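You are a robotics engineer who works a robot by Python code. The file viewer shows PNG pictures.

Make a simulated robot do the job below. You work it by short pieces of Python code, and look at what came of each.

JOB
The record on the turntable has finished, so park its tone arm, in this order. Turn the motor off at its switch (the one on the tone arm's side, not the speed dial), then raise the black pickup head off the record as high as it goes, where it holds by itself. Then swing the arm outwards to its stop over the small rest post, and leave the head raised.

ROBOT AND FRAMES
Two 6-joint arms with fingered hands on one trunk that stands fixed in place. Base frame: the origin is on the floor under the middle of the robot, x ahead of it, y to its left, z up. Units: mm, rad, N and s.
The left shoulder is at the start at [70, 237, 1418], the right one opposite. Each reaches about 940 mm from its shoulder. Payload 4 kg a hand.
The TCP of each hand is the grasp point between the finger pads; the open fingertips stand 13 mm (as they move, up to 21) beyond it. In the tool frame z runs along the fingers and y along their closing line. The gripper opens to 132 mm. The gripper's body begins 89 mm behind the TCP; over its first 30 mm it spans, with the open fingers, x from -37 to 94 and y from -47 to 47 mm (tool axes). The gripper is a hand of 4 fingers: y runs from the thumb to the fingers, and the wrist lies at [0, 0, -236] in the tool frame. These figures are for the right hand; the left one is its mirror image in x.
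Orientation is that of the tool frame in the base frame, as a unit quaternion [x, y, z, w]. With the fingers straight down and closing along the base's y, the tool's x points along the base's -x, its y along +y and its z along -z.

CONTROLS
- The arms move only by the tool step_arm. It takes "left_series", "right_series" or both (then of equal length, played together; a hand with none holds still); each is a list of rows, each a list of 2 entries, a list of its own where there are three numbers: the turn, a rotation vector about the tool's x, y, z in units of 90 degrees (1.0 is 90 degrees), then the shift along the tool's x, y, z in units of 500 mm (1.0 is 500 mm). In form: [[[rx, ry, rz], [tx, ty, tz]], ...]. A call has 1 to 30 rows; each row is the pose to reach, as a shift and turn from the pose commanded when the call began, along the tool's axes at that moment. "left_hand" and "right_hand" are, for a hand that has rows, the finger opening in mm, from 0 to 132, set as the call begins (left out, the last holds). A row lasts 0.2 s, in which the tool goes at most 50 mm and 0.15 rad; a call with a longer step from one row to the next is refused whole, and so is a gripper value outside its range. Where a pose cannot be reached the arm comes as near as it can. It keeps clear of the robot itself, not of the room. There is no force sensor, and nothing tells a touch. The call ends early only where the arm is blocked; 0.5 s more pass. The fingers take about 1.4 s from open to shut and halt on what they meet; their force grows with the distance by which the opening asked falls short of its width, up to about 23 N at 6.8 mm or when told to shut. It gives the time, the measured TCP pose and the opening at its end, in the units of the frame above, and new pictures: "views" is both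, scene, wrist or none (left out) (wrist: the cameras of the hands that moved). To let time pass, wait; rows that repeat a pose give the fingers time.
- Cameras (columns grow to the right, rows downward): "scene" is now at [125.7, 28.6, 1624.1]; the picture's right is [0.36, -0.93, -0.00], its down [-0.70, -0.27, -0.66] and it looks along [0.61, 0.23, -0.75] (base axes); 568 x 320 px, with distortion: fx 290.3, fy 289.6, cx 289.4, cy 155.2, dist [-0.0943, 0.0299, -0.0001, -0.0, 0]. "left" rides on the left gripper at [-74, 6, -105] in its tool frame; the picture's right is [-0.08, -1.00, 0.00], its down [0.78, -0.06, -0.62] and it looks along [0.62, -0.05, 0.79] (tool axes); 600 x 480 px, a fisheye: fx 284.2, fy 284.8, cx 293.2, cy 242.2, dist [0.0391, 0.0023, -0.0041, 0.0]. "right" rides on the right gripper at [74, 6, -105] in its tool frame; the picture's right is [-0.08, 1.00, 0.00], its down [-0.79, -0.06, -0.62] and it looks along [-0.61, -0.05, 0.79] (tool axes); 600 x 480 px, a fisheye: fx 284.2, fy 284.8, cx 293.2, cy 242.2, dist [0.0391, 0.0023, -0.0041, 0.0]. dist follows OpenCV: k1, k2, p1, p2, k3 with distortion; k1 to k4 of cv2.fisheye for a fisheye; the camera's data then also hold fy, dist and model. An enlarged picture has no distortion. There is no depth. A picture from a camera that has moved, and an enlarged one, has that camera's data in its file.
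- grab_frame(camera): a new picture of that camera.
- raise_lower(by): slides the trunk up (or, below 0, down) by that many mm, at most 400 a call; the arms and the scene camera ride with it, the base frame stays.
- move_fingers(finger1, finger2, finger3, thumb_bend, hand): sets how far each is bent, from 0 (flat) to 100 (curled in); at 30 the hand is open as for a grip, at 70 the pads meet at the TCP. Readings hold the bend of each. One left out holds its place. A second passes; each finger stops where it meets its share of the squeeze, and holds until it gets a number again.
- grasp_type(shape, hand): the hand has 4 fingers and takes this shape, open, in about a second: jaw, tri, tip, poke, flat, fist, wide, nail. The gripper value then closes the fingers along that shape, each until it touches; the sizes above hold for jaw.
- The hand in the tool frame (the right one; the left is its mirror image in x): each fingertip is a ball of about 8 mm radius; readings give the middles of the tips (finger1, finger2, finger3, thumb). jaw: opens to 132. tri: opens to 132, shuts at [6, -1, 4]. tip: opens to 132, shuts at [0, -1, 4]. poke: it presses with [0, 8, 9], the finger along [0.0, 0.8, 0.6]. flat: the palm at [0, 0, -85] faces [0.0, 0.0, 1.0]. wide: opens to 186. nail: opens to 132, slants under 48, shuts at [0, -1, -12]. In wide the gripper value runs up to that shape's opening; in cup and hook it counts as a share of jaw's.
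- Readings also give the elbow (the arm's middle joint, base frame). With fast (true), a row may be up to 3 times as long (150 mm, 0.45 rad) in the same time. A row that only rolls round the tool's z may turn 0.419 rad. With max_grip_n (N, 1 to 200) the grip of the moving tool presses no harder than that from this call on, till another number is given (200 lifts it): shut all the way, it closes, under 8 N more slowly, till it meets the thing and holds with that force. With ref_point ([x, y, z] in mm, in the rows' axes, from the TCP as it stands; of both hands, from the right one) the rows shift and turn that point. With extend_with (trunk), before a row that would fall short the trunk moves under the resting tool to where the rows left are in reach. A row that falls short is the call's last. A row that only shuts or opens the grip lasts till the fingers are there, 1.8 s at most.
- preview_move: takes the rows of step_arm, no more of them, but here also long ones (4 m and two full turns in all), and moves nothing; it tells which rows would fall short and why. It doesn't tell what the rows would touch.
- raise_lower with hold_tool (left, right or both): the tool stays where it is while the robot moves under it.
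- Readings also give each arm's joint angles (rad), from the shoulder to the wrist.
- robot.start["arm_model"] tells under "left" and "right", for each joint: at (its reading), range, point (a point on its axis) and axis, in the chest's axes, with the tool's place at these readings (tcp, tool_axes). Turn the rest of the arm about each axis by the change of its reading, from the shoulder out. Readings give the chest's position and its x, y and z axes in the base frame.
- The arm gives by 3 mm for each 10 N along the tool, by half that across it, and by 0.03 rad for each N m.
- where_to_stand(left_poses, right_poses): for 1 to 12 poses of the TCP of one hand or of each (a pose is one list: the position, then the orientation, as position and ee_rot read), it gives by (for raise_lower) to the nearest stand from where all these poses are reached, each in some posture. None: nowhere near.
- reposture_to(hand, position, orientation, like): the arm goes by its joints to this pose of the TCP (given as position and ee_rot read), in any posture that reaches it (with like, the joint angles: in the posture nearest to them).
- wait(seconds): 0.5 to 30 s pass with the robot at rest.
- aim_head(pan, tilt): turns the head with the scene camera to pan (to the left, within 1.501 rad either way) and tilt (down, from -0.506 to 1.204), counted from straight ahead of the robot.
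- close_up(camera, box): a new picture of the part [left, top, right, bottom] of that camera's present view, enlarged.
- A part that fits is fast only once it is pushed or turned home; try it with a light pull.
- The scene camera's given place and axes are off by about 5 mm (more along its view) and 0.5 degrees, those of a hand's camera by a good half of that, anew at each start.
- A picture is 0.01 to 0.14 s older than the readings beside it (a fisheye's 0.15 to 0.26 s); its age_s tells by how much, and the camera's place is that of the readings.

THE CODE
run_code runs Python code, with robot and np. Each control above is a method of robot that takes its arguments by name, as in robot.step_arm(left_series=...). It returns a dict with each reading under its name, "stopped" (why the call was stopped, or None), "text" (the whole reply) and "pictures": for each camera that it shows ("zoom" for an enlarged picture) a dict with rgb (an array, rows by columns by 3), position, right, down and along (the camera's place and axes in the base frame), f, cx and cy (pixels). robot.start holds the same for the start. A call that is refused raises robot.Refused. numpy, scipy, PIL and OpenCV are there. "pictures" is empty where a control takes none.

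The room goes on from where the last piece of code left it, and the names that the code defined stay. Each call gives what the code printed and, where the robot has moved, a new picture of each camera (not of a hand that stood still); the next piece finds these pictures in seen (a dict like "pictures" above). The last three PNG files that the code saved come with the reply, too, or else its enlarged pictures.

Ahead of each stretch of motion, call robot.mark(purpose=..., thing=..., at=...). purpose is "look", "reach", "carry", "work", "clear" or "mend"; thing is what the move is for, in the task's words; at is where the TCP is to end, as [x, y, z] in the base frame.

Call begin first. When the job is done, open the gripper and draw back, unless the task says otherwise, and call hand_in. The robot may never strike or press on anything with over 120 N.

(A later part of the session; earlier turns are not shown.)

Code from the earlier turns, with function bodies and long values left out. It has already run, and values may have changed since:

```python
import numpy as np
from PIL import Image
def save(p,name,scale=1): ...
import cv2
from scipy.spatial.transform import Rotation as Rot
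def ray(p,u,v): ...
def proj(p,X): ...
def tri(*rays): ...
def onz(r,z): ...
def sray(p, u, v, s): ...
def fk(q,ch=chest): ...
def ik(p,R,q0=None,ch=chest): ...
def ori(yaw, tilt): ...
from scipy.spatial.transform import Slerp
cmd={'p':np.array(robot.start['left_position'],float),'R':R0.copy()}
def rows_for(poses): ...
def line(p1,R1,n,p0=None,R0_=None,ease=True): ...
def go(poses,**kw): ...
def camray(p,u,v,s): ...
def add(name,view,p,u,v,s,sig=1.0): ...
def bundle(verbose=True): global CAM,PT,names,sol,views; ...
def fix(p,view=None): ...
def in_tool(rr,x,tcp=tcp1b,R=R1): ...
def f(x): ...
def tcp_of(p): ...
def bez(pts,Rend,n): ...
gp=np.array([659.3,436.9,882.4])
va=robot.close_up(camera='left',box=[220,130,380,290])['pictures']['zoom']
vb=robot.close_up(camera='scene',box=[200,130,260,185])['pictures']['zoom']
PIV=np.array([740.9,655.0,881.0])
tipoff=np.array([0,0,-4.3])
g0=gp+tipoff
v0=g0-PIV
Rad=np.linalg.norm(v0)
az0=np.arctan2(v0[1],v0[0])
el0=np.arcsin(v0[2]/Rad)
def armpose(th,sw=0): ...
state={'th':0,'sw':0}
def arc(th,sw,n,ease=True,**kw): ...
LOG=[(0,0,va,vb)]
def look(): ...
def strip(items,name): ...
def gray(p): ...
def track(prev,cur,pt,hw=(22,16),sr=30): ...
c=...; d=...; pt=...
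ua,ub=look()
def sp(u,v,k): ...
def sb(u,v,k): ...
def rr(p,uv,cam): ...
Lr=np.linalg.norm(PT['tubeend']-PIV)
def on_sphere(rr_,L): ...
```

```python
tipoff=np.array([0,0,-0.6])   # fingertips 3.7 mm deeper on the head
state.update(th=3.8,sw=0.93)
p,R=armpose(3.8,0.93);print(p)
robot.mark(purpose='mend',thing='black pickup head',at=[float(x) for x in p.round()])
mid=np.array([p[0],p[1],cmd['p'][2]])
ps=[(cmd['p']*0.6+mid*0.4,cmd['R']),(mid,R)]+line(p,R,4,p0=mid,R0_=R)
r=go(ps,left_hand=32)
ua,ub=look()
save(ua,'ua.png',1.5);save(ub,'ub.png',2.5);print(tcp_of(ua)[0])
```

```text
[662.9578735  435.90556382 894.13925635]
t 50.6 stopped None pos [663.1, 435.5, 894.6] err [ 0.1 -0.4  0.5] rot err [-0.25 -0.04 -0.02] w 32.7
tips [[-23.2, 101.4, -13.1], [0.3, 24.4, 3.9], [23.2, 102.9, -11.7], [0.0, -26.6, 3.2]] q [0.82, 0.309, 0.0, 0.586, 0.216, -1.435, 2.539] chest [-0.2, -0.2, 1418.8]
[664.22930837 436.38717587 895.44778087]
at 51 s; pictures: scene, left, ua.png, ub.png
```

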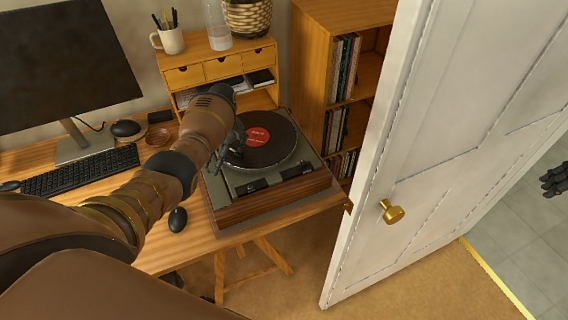

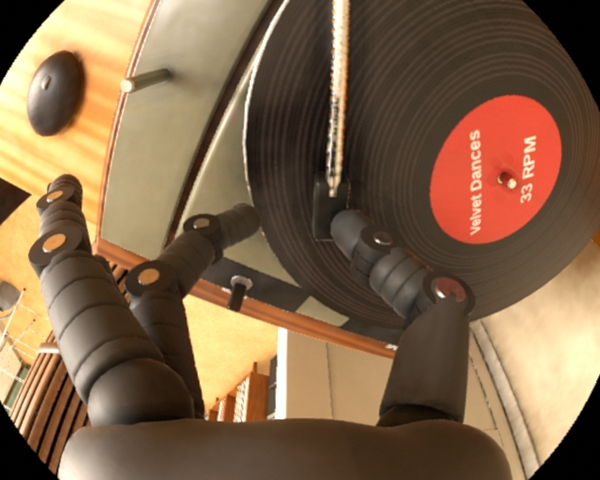

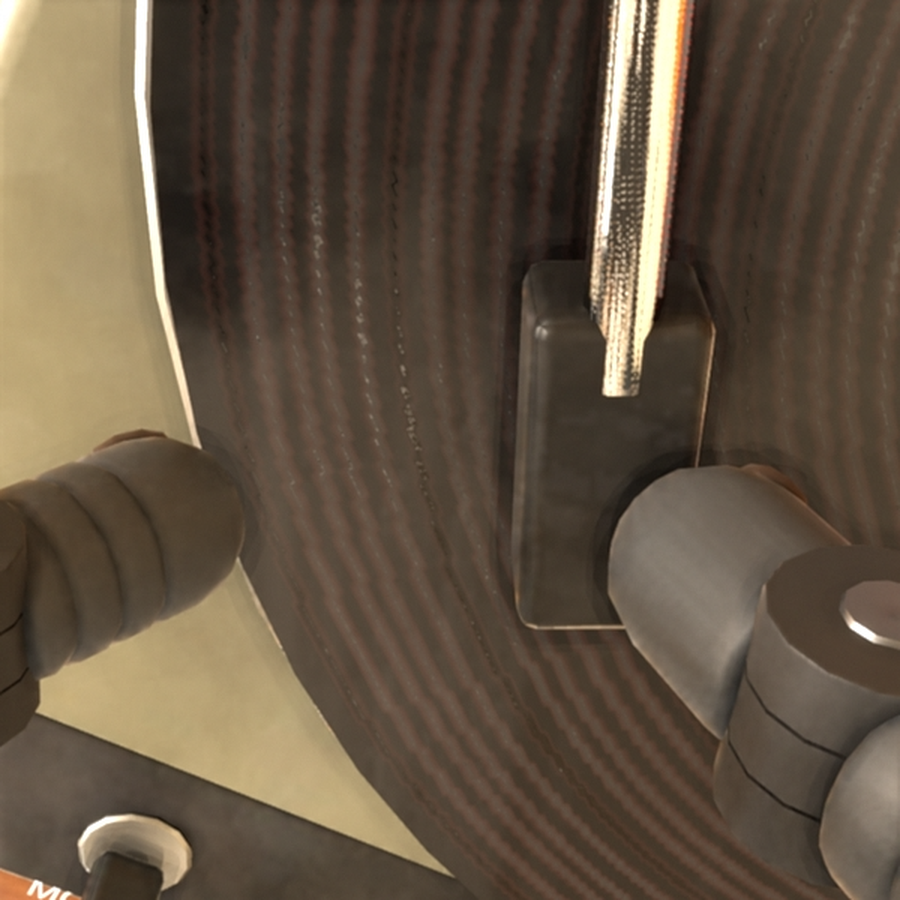

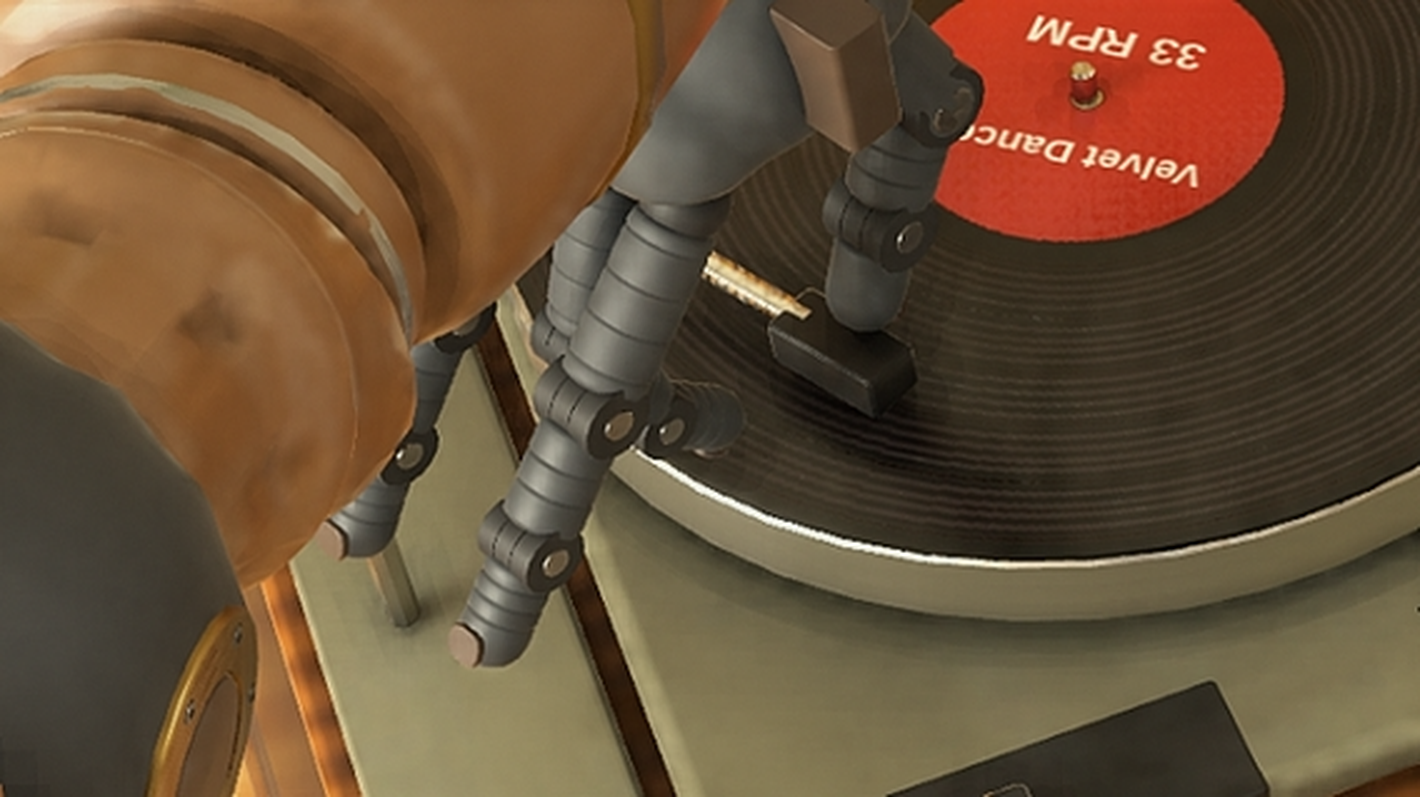

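```python
a=sray(fix(ua,'L'),621,395,1.5);b=sray(fix(ub,'S'),806,316,2.5)
print(tri(a,b),on_sphere(a,Lr))
hz=tri(a,b)[0][2]
print([onz(sray(fix(ua,'L'),u,v,1.5),hz-1) for u,v in [(533,318),(716,322),(520,628)]])
tt=tcp_of(ua)[0];RR=Rot.from_quat(r['left_ee_rot']).as_matrix()
print('thumb',tt+RR@np.array([0,-26.6,3.2]),'finger',tt+RR@np.array([0,24.4,3.9]))
```

```text
(array([683.2, 441.6, 883. ]), [0.4, 0.4]) (array([683.6, 440.9, 882.2]), 0.32, -104.99)
[array([677.6, 450.1, 882. ]), array([692.7, 445.6, 882. ]), array([669.1, 417.4, 882. ])]
thumb [689.2603172  427.36681286 892.30427197] finger [641.27307314 444.63126051 891.49603034]
at 51 s; pictures: none, as the robot has not moved
```

```python
tipoff=np.array([0,0,-1.2])
state.update(th=0,sw=5.5)
p,R=armpose(0,5.5);print(p)
c0=cmd['p'].copy();Ra=cmd['R'];sl=Slerp([0,1],Rot.from_matrix([Ra,R]))
ps=[]
for s,z in [(0,898.5),(0.15,902),(0.55,902),(0.9,898),(1,890),(1,882.5),(1,p[2])]:
    q=c0+(p-c0)*s;q[2]=z;ps.append((q,sl(s).as_matrix()))
robot.mark(purpose='mend',thing='black pickup head',at=[float(x) for x in p.round()])
r=go(ps)
ua,ub=look()
save(ua,'ua.png',1.5);save(ub,'ub.png',2.5);print(tcp_of(ua)[0])
```

```text
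[680.57962884 430.08307573 879.3       ]
t 52.1 stopped None pos [679.7, 428.9, 890.5] err [-0.9 -1.2 11.2] rot err [ 0.07 -0.09 -0.07] w 32.7
tips [[-23.2, 101.4, -13.1], [0.3, 24.4, 3.9], [23.2, 102.9, -11.7], [0.0, -26.6, 3.2]] q [1.016, 0.279, 0.0, 0.209, 0.154, -1.244, 2.588] chest [-0.0, -0.1, 1419.6]
[680.85713264 429.36523813 890.10587725]
at 52 s; pictures: scene, left, ua.png, ub.png
```

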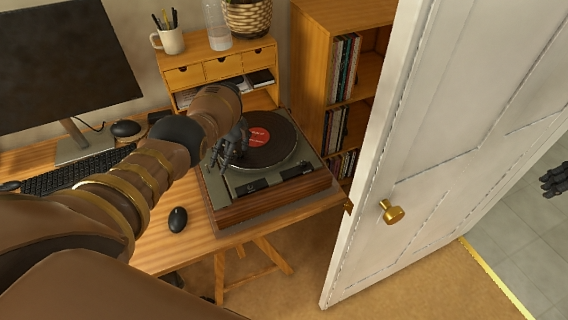

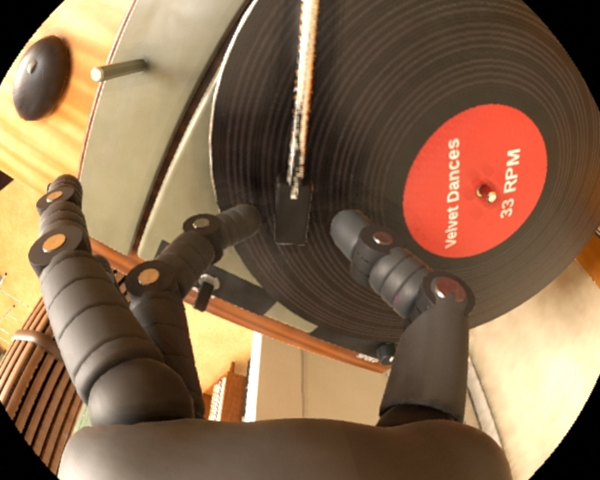

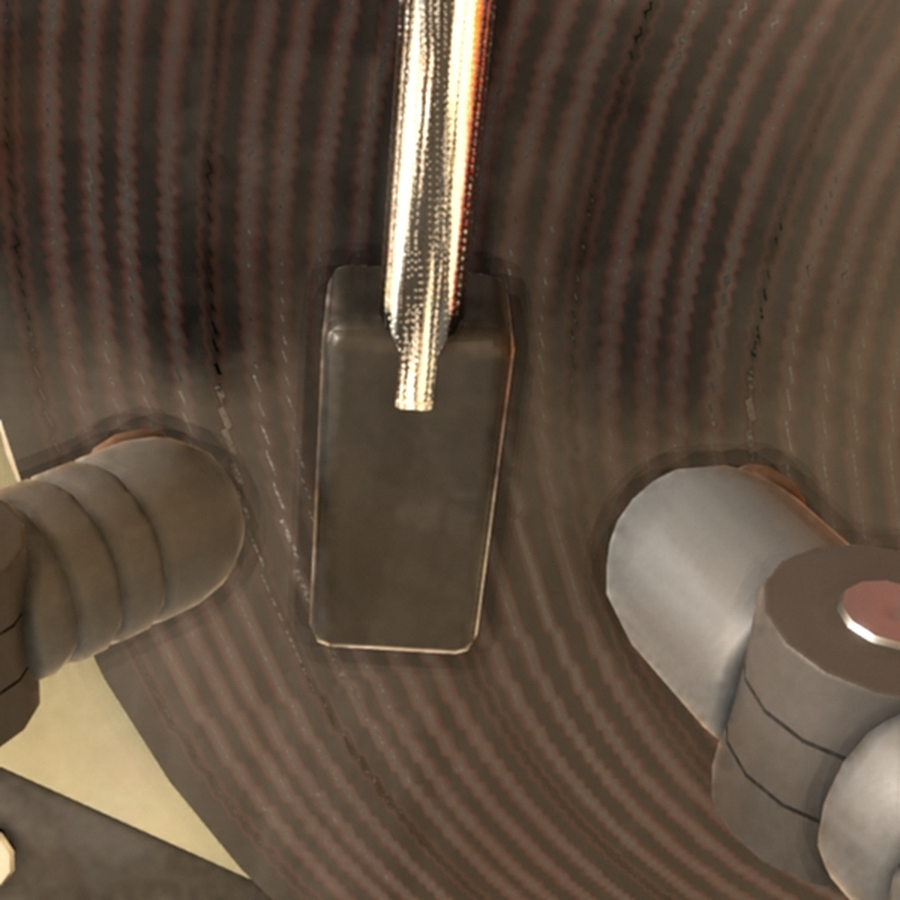

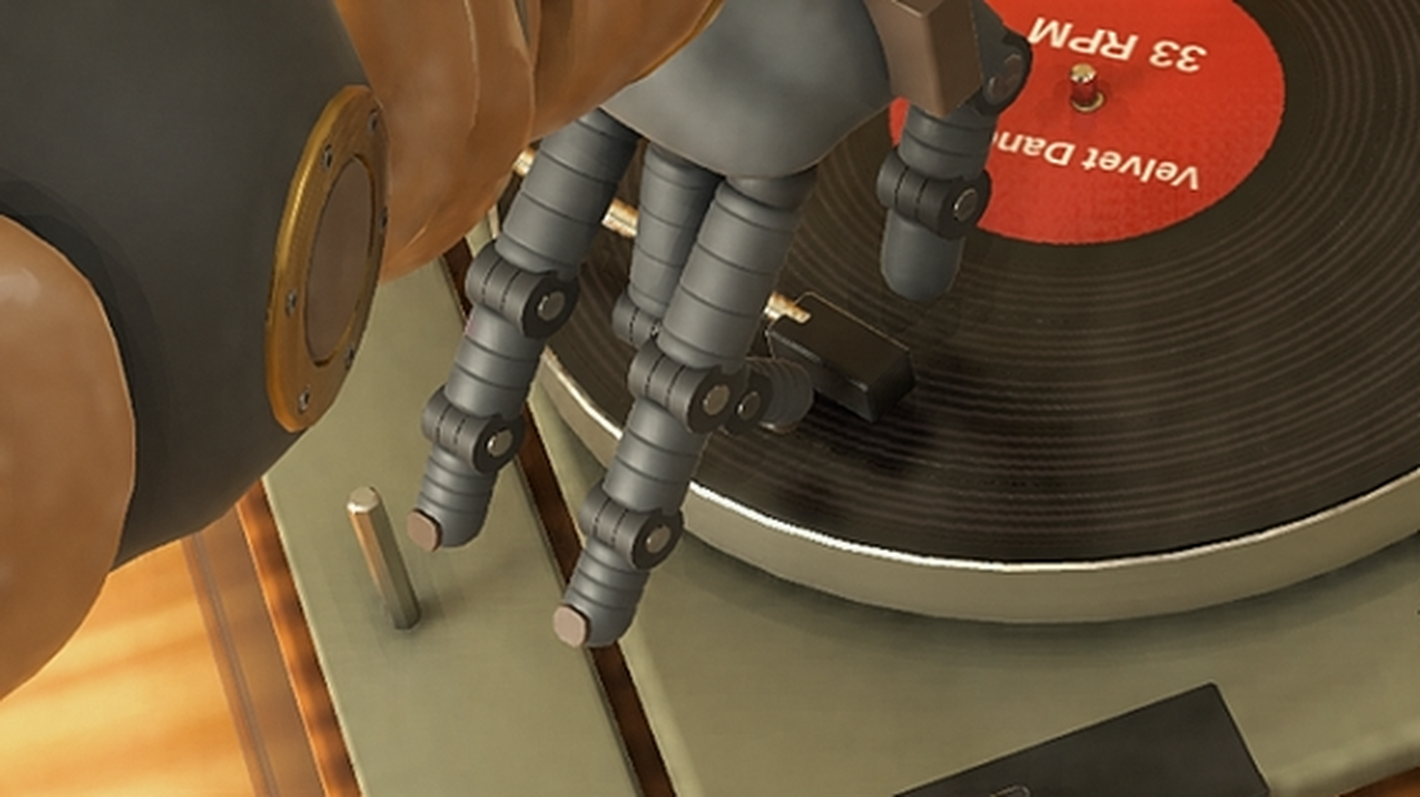

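```python
print(r['text'])
cmd['p']=np.array([p[0],p[1],890.])
def armpose(th,sw=0):
    el=el0+np.radians(th);az=az0+np.radians(sw)
    return PIV+Rad*np.array([np.cos(el)*np.cos(az),np.cos(el)*np.sin(az),np.sin(el)])-tipoff, ori(69.3+sw,TILT)
for TILT in (5,8,10):
    for th,sw in ((0,5.5),(6,5.5),(6,-10),(6,-25)):
        pp,RR=armpose(th,sw);q,e=ik(pp,RR);print(TILT,th,sw,q,e)
TILT=8
pp,RR=armpose(0,5.5)
print(robot.preview_move(left_series=rows_for(line(pp,RR,4)))['text'])
print(robot.preview_move(left_series=[[[0,0,0],[0,0,0]]])['text'])
```

```text
t: 52.1
left_position: [679.7, 428.9, 890.5]
left_ee_rot: [-0.607, 0.795, 0.0, 0.001]
left_grip_width: 32.7
left_shape: tip
left_bend: [2.0, 61.0, 1.0, 60.0]
left_fingertips: [[-23.2, 101.4, -13.1], [0.3, 24.4, 3.9], [23.2, 102.9, -11.7], [0.0, -26.6, 3.2]]
left_joint angles: [1.016, 0.279, 0.0, 0.209, 0.154, -1.244, 2.588]
left_elbow: [377.6, 337.0, 1262.8]
left hand out of reach, approached as far as the arm can: row 6 (row 6: the arm is stretched; short by 7.0 mm and 0.0 rad)
right_position: [660.4, -452.7, 1111.3]
right_ee_rot: [0.0, 1.0, 0.0, 0.0]
right_grip_width: 132.0
right_shape: jaw
right_bend: [30.0, 30.0, 30.0, 30.0]
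right_fingertips: [[23.0, 73.7, 5.6], [0.2, 74.1, 5.2], [-23.0, 74.0, 4.6], [-0.3, -75.3, 4.4]]
right_joint angles: [0.888, 0.407, 0.0, 1.077, 0.278, -1.991, -1.777]
right_elbow: [344.8, -377.3, 1235.5]
left joints allow a turn about the tool's z of: [5.585, -0.349]
trunk travel left (down, up): [-901.0, 39.0]
chest position: [-0.0, -0.1, 1419.6]
chest axes: [[1.0, 0.0, -0.0002], [0.0, 1.0, -0.0001], [0.0002, 0.0001, 1.0]]
head pan, tilt: [0.365, 0.853]
5 0 5.5 [ 0.9   0.26  0.    0.4   0.08 -1.28  2.65] 0.0
5 6 5.5 [ 0.85  0.27  0.    0.58  0.1  -1.4   2.66] 0.0
5 6 -10 [ 0.57  0.36  0.    1.02  0.24 -1.56  2.42] 0.0
5 6 -25 [ 0.41  0.49  0.    1.2   0.4  -1.58  2.17] 0.0
8 0 5.5 [ 0.85  0.24  0.    0.51  0.04 -1.31  2.69] 0.0
8 6 5.5 [ 0.81  0.25  0.    0.65  0.05 -1.41  2.69] 0.0
8 6 -10 [ 0.54  0.35  0.    1.07  0.2  -1.54  2.44] 0.0
8 6 -25 [ 0.37  0.49  0.    1.25  0.37 -1.55  2.19] 0.0
10 0 5.5 [ 0.82  0.23  0.    0.56  0.   -1.32  2.71] 0.0
10 6 5.5 [ 0.79  0.24  0.    0.69  0.01 -1.41  2.71] 0.0
10 6 -10 [ 0.52  0.35  0.    1.1   0.17 -1.53  2.45] 0.0
10 6 -25 [ 0.35  0.49  0.    1.29  0.35 -1.53  2.21] 0.0
every row is in reach
left fingertips at the last pose, as now bent (base frame): [[587.0, 477.0, 895.0], [657.0, 437.0, 875.0], [574.0, 433.0, 888.0], [705.0, 424.0, 877.0]]
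every row is in reach
left fingertips at the last pose, as now bent (base frame): [[587.0, 479.0, 902.0], [656.0, 436.0, 885.0], [574.0, 435.0, 902.0], [705.0, 423.0, 888.0]]
at 52 s; pictures: scene
```

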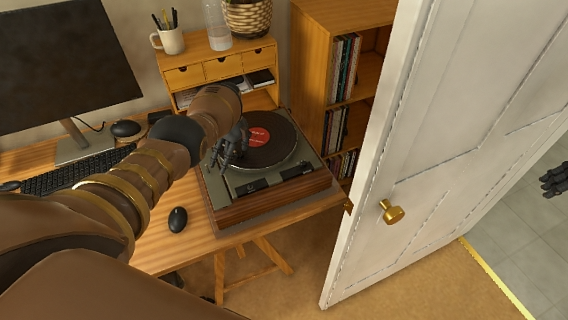

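```python
r=go(line(pp,RR,4))
ua,ub=look()
save(ua,'ua.png',1.5);save(ub,'ub.png',2.5);print(tcp_of(ua)[0])
```

```text
t 53.9 stopped None pos [680.2, 430.2, 879.0] err [-0.4  0.1 -0.3] rot err [ 0.1  -0.   -0.12] w 32.7
tips [[-23.2, 101.4, -13.1], [0.3, 24.4, 3.9], [23.2, 102.9, -11.7], [0.0, -26.6, 3.2]] q [0.834, 0.243, 0.0, 0.536, 0.037, -1.323, 2.69] chest [-0.0, 0.3, 1417.6]
[680.4848319  429.61459193 880.67850205]
at 54 s; pictures: scene, left, ua.png, ub.png
```

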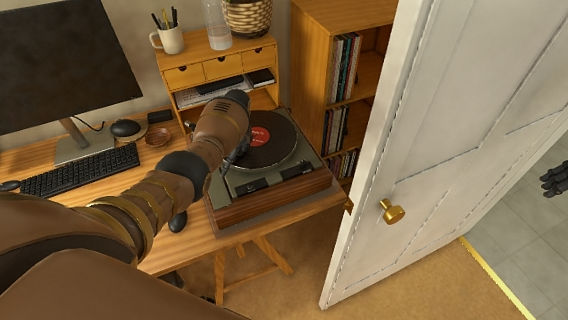

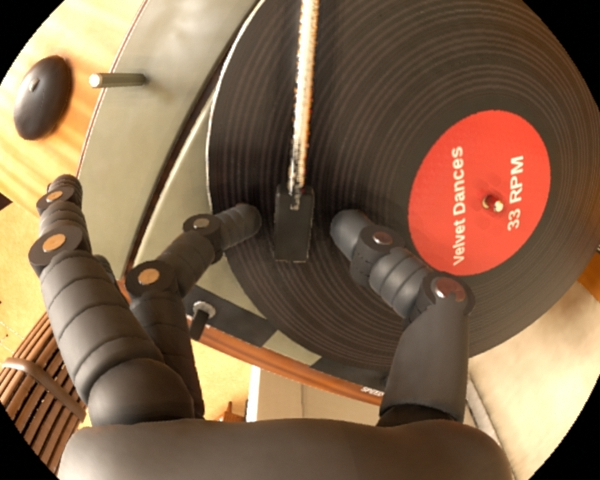

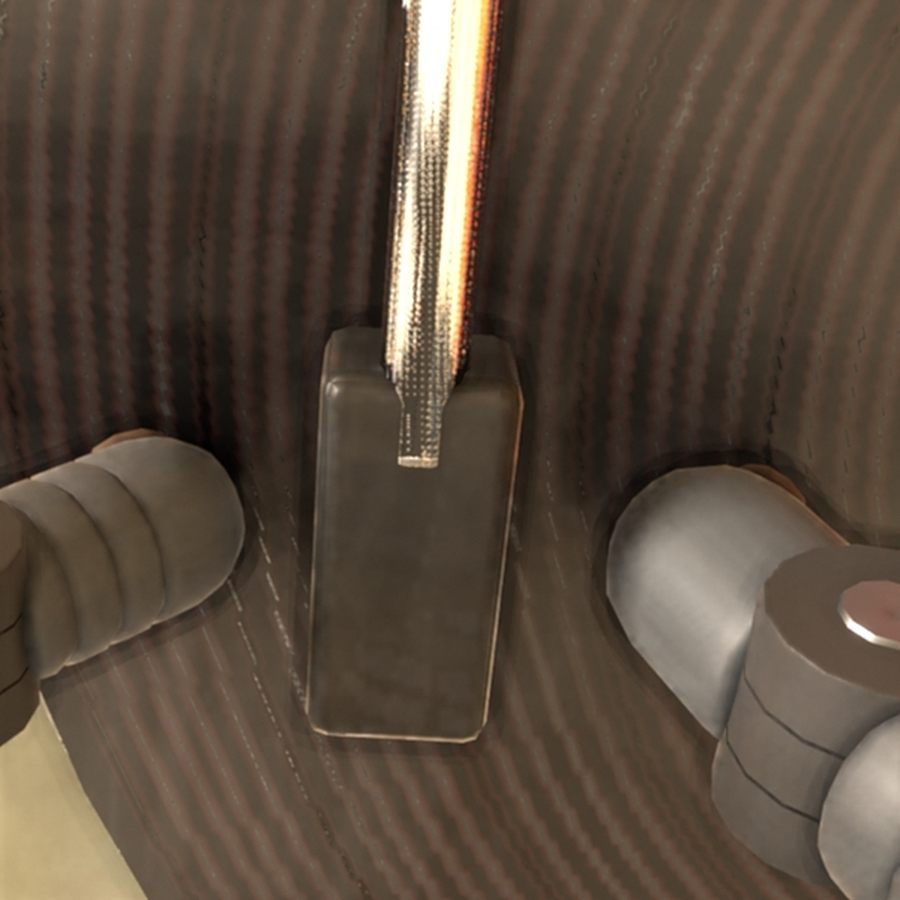

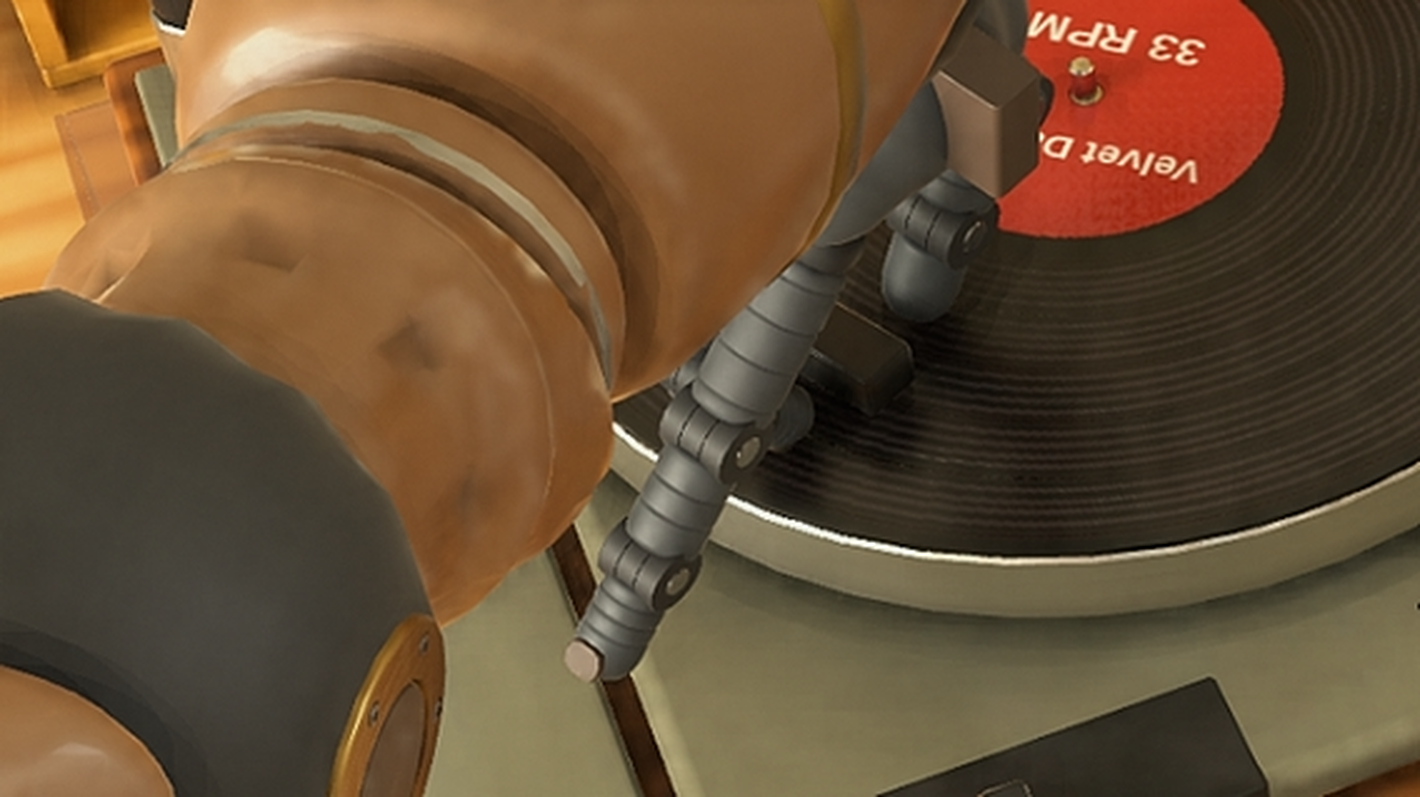

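```python
robot.mark(purpose='work',thing='black pickup head',at=[float(x) for x in armpose(5.5,5.5)[0].round()])
r=go([(cmd['p'],cmd['R'])],left_hand=0,max_grip_n=8)
look()
if 10<r['left_grip_width']<17:
    r=arc(5.0,5.5,5);look()
strip(LOG[-2:],'st.png')
for l in LOG[-2:]: print(l[0],tcp_of(l[2])[0].round(1))
pt=np.array([284,308.]);print(track(LOG[-2][2],LOG[-1][2],pt))
```

```text
t 55.6 stopped None pos [680.1, 430.2, 878.8] err [-0.5  0.1 -0.5] rot err [ 0.1  -0.   -0.12] w 12.9
tips [[-22.8, 94.7, -7.0], [0.1, 11.9, 4.9], [22.6, 95.0, -5.2], [0.3, -16.9, 2.4]] q [0.834, 0.243, 0.0, 0.534, 0.035, -1.323, 2.69] chest [-0.0, 0.3, 1417.6]
t 57.0 stopped None pos [679.5, 431.1, 899.7] err [-1.2  0.4  0.1] rot err [ 0.1  -0.   -0.12] w 12.9
tips [[-22.4, 77.9, 3.0], [0.1, 11.9, 4.9], [23.2, 82.8, 2.0], [0.3, -16.9, 2.4]] q [0.803, 0.251, 0.0, 0.653, 0.047, -1.41, 2.691] chest [0.1, 0.3, 1417.6]
0 [680.4 429.6 880.5]
5.0 [679.9 430.7 899. ]
(array([ 0.40945485, -6.12164155]), 0.9424394369125366)
at 57 s; pictures: scene, left, st.png
```

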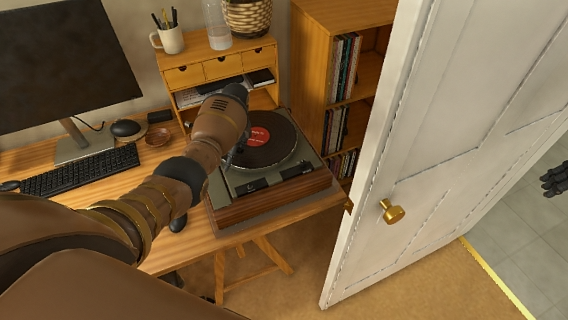

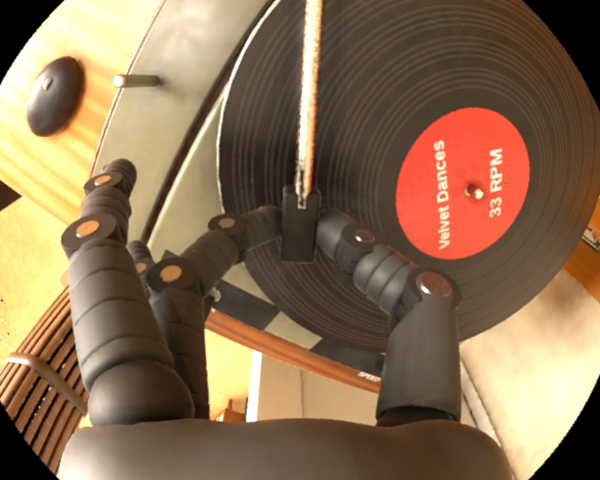

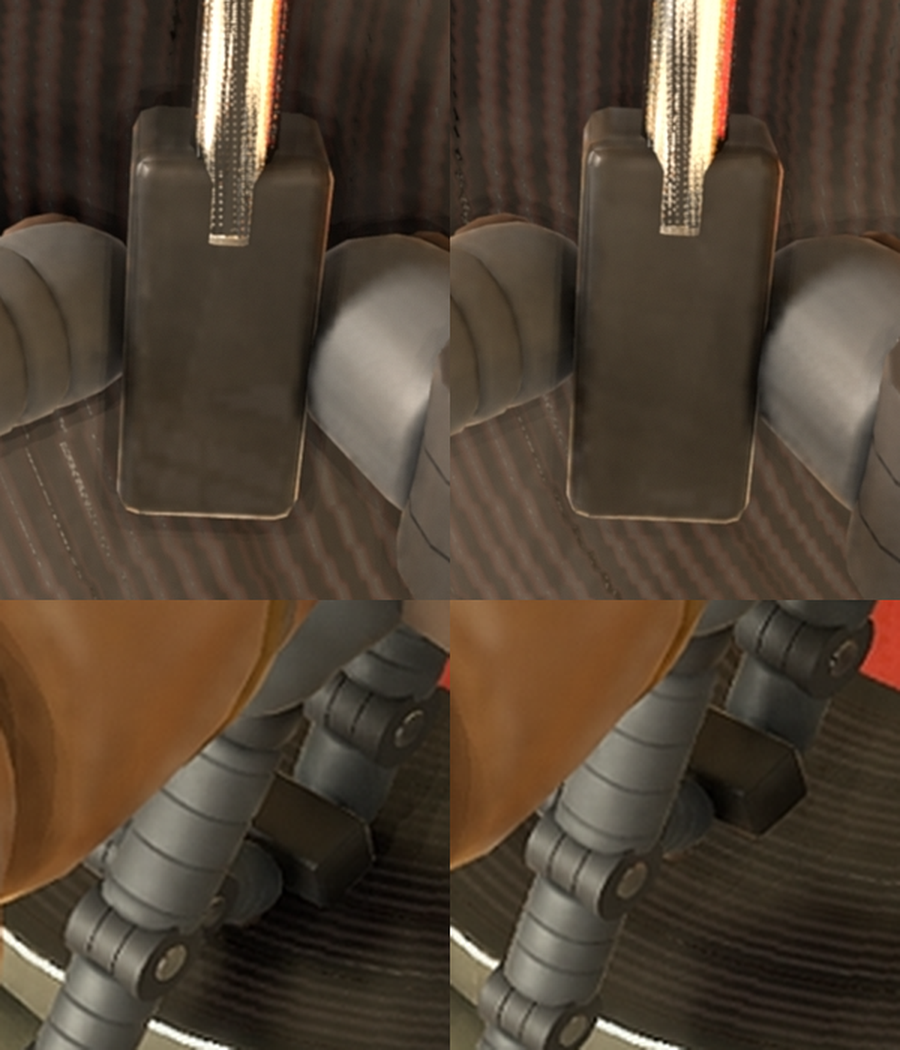

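```python
pt=np.array([304,306.]);ps_=np.array(sb(770,790,1))
def measure():
    global pt,ps_
    d,c=track(LOG[-2][2],LOG[-1][2],pt);pt=pt+d
    ds,cs=track(LOG[-2][3],LOG[-1][3],ps_,hw=(15,18),sr=12);ps_=ps_+ds
    dr,cr=track(LOG[-2][3],LOG[-1][3],(460,55),hw=(40,30),sr=12)
    print('th',state['th'],'slip px',d.round(1),round(c,2),'scene head px',(ds-dr).round(2),round(cs,2),'ref',dr.round(2),'tcp',tcp_of(LOG[-1][2])[0].round(1))
    return d,c,ds-dr
for th in (5.6,6.2):
    r=arc(th,5.5,1);look();d,c,ds=measure()
    if d[1]<-2.5 or c<0.6 or ds[1]>-1.5: break
strip(LOG[-3:],'st.png')
```

```text
t 57.4 stopped None pos [679.1, 431.3, 900.2] err [-1.7  0.4 -1.8] rot err [-0.04  0.18 -0.11] w 12.9
tips [[-22.4, 77.9, 3.0], [0.1, 11.9, 4.9], [23.2, 82.8, 2.0], [0.3, -16.9, 2.4]] q [0.801, 0.253, 0.0, 0.658, 0.049, -1.414, 2.69] chest [0.4, 0.3, 1417.6]
th 5.6 slip px [-0.1 -1.3] 0.98 scene head px [-0.22  0.31] 0.97 ref [-0.11 -0.01] tcp [679.6 430.8 899.6]
at 57 s; pictures: scene, st.png
```

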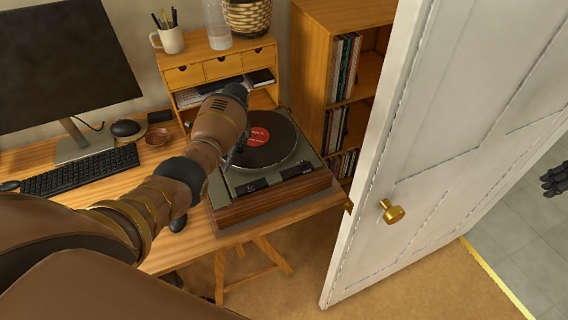

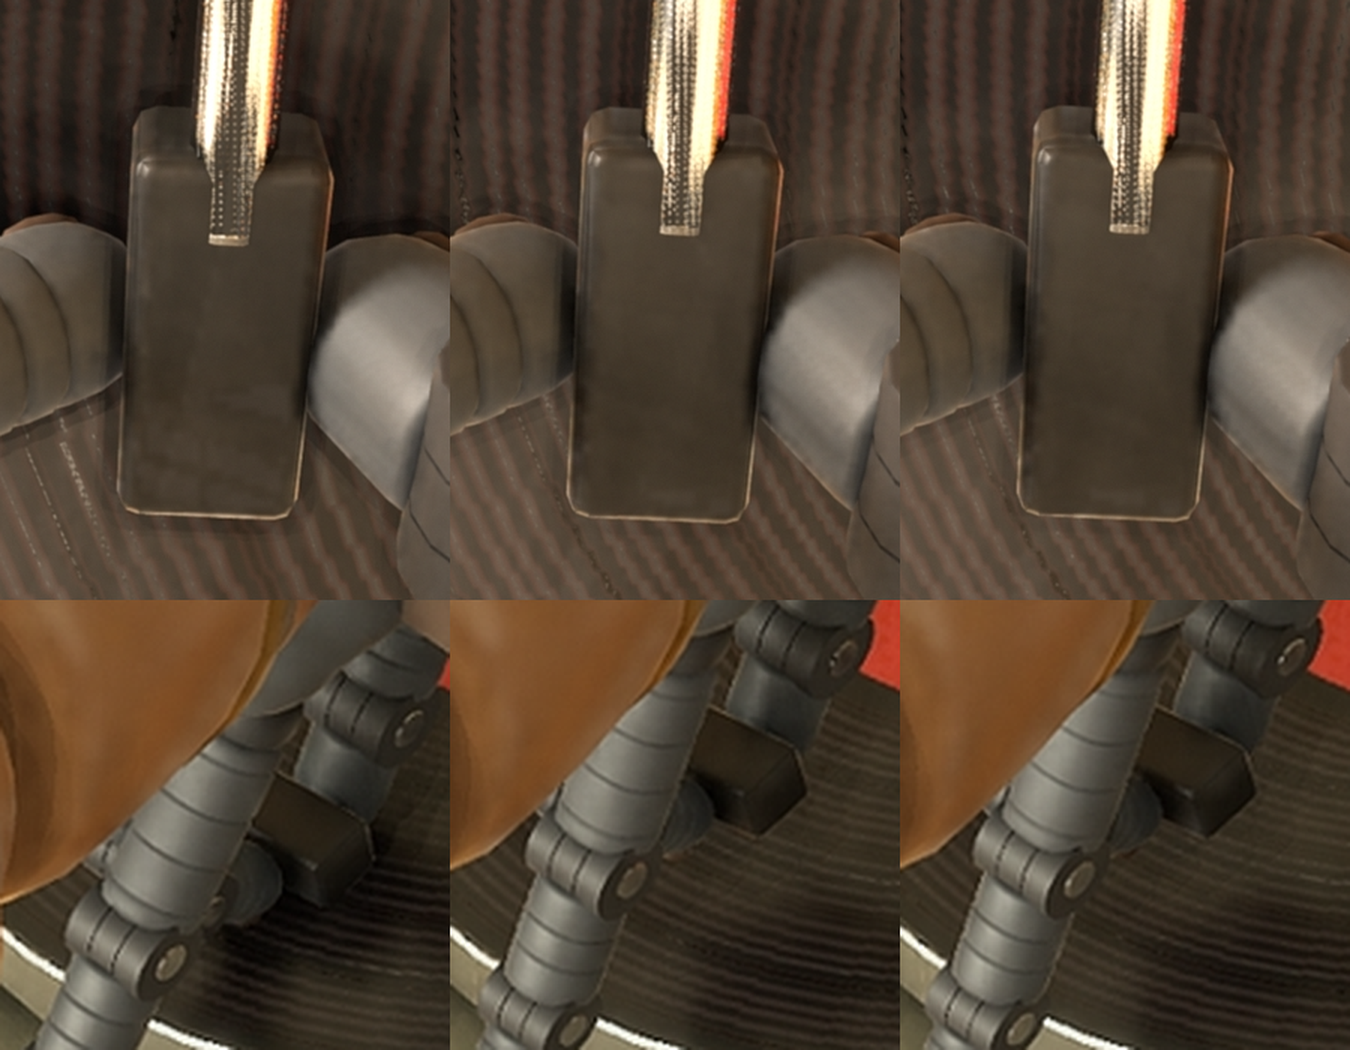

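```python
look();measure()
sw_post=np.degrees(np.arctan2(*(PT['post']-PIV)[[1,0]]))+110.56;print('post at sw',sw_post)
state['th']=5.35
pre_ps=[armpose(5.35,s) for s in np.linspace(5.5,-26,12)]
print(robot.preview_move(left_series=rows_for(pre_ps))['text'])
robot.mark(purpose='work',thing='tone arm',at=[float(x) for x in armpose(5.35,sw_post)[0].round()])
r=arc(5.35,-23.5,14);look()
ta=robot.close_up(camera='left',box=[200,20,410,290])['pictures']['zoom']
tb=robot.close_up(camera='scene',box=[165,110,255,200])['pictures']['zoom']
save(ta,'ta.png',1.5);save(tb,'tb.png',2.5);strip(LOG[-2:],'st.png')
print(track(LOG[-2][2],LOG[-1][2],pt),tcp_of(ta)[0])
```

```text
th 5.6 slip px [ 0. -0.] 1.0 scene head px [ 0.01 -0.  ] 1.0 ref [0.   0.01] tcp [679.6 430.8 899.6]
post at sw -24.527773444632402
every row is in reach
left fingertips at the last pose, as now bent (base frame): [[534.0, 569.0, 902.0], [564.0, 505.0, 897.0], [497.0, 541.0, 896.0], [583.0, 483.0, 899.0]]
t 60.5 stopped None pos [576.8, 488.3, 899.5] err [-2.8  0.2 -1.5] rot err [-0.02  0.27  0.1 ] w 12.9
tips [[-22.4, 77.9, 3.0], [0.1, 11.9, 4.9], [23.2, 82.8, 2.0], [0.3, -16.9, 2.4]] q [0.384, 0.475, 0.0, 1.241, 0.354, -1.552, 2.22] chest [0.2, 0.5, 1417.6]
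(array([0.35704815, 0.09046938]), 0.8512381315231323) [578.93948353 489.29446685 899.8761394 ]
at 61 s; pictures: scene, left, ta.png, tb.png, st.png
```

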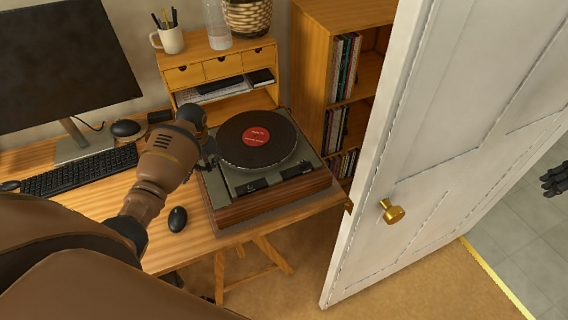

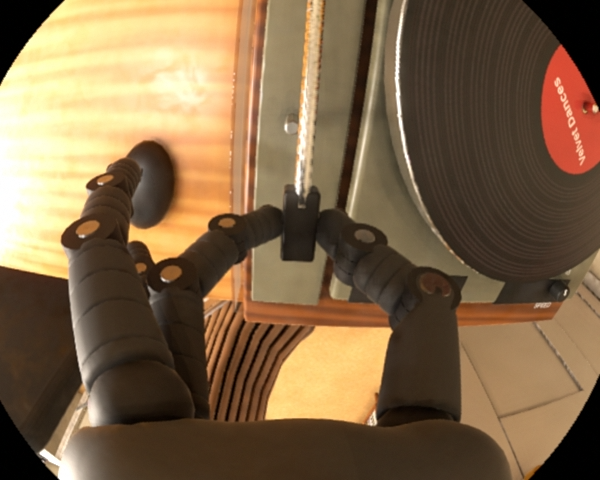

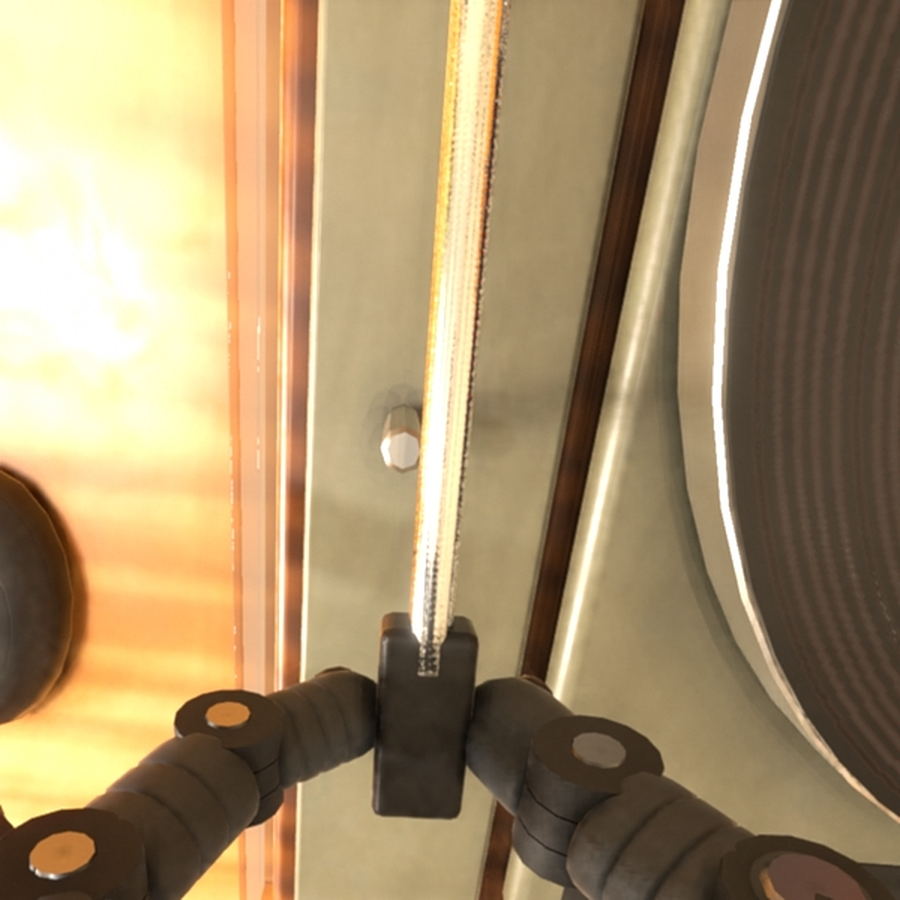

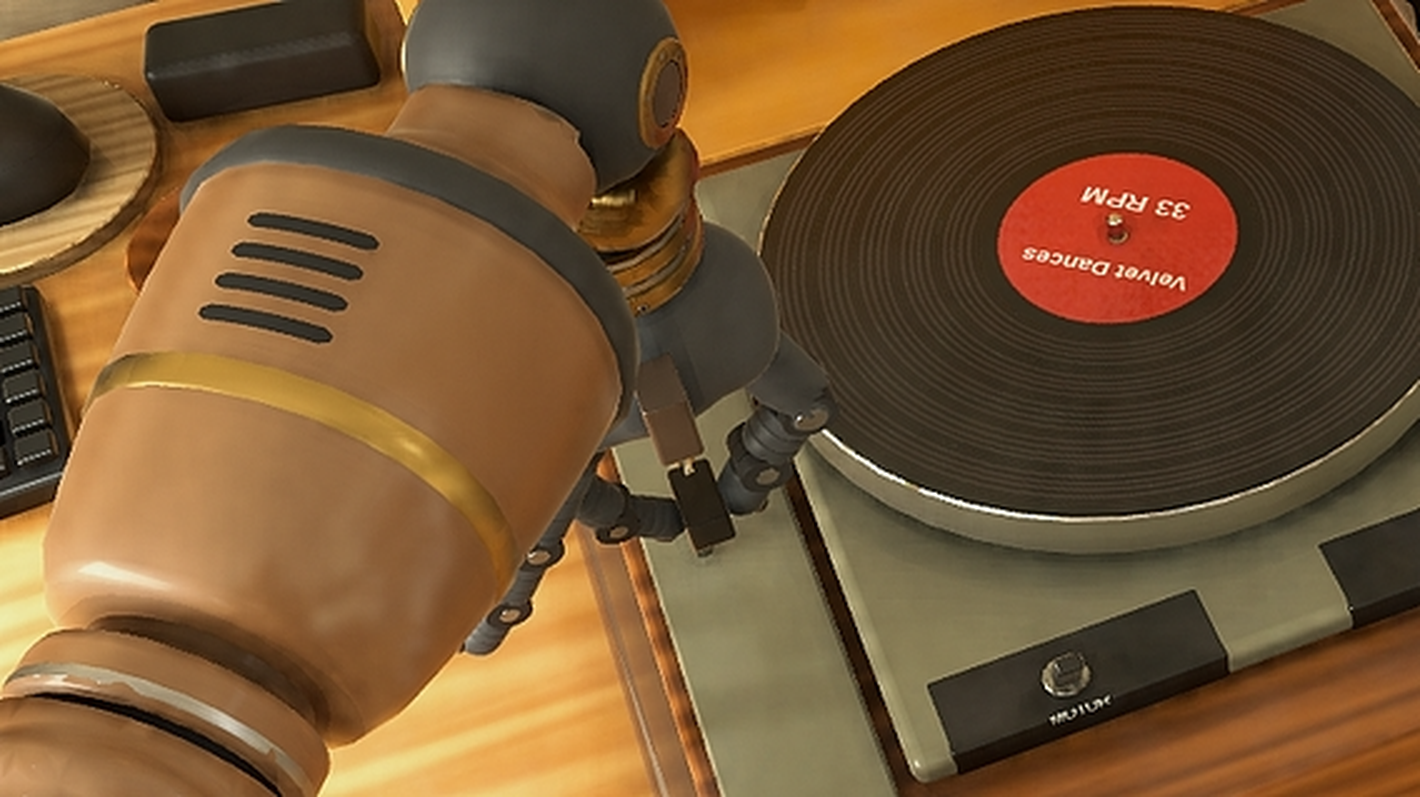

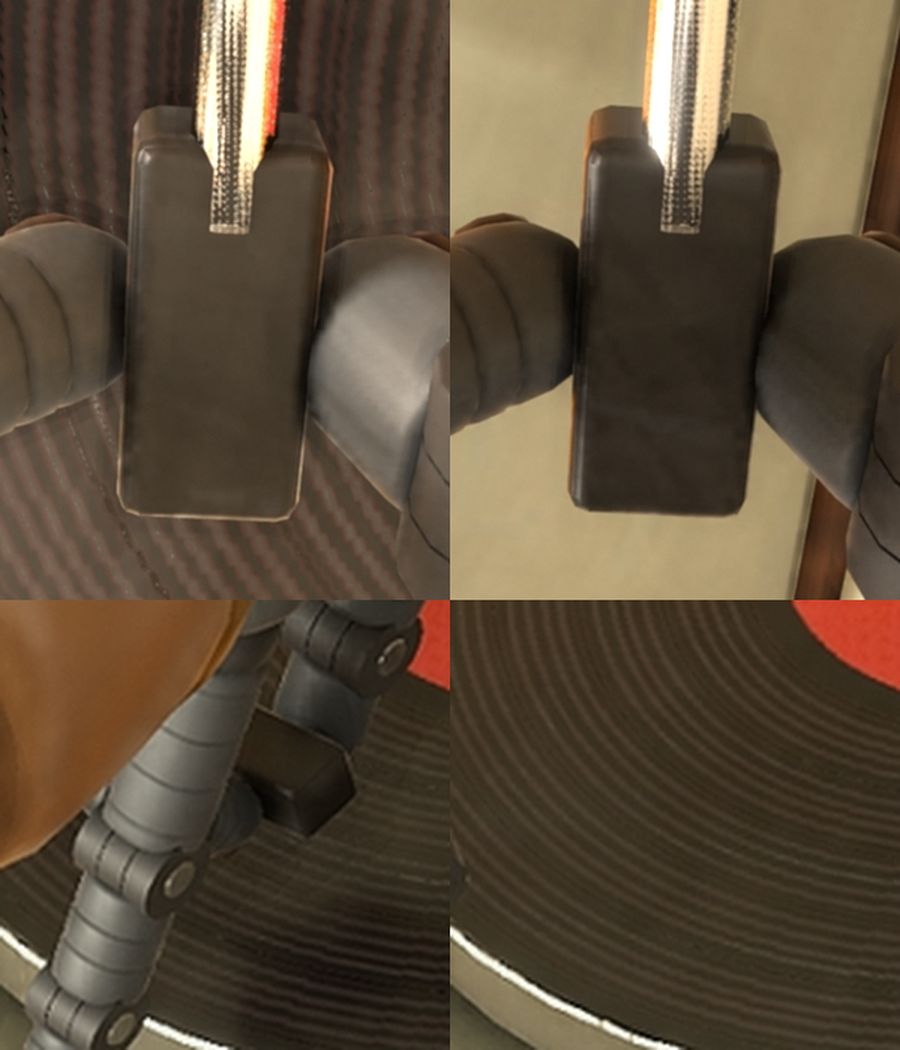

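```python
def look2():
    a=robot.close_up(camera='left',box=[250,90,350,270])['pictures']['zoom']
    b=robot.close_up(camera='scene',box=[188,148,233,183])['pictures']['zoom']
    LG.append((state['th'],state['sw'],a,b))
def strip2(items,name):
    top=np.hstack([l[2]['rgb'][:,150:450] for l in items]);bot=np.hstack([l[3]['rgb'][:,134:434] for l in items])
    im=Image.fromarray(np.vstack([top,bot]).astype(np.uint8));im.resize((int(im.width*1.4),int(im.height*1.4)),Image.LANCZOS).save(name)
LG=[];look2()
print('post ray',onz(sray(fix(ta,'L'),400,451,1.5),871),'tube',onz(sray(fix(ta,'L'),444,420,1.5),897), on_sphere(sray(fix(ta,'L'),428,675,1.5),Lr))
r=arc(5.35,-25.2,3);look2()
strip2(LG,'st2.png')
for l in LG: print(l[1],tcp_of(l[2])[0].round(1),l[2]['f'],l[3]['f'])
```

```text
post ray [603.4 522.  871. ] tube [612.9 523.7 897. ] (array([587.6, 496.1, 900.6]), 5.06, -133.98)
t 61.3 stopped None pos [573.9, 491.1, 900.1] err [-0.8 -1.8 -0.9] rot err [-0.05  0.07 -0.07] w 12.8
tips [[-22.4, 77.9, 3.0], [0.1, 11.9, 4.9], [23.2, 82.8, 2.0], [0.3, -16.9, 2.4]] q [0.368, 0.49, 0.0, 1.253, 0.375, -1.545, 2.19] chest [0.1, 0.3, 1417.6]
-23.5 [578.9 489.3 899.9] 868.7 2611.5
-25.2 [575.5 491.9 900.1] 868.7 2611.5
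at 61 s; pictures: scene, left, st2.png
```

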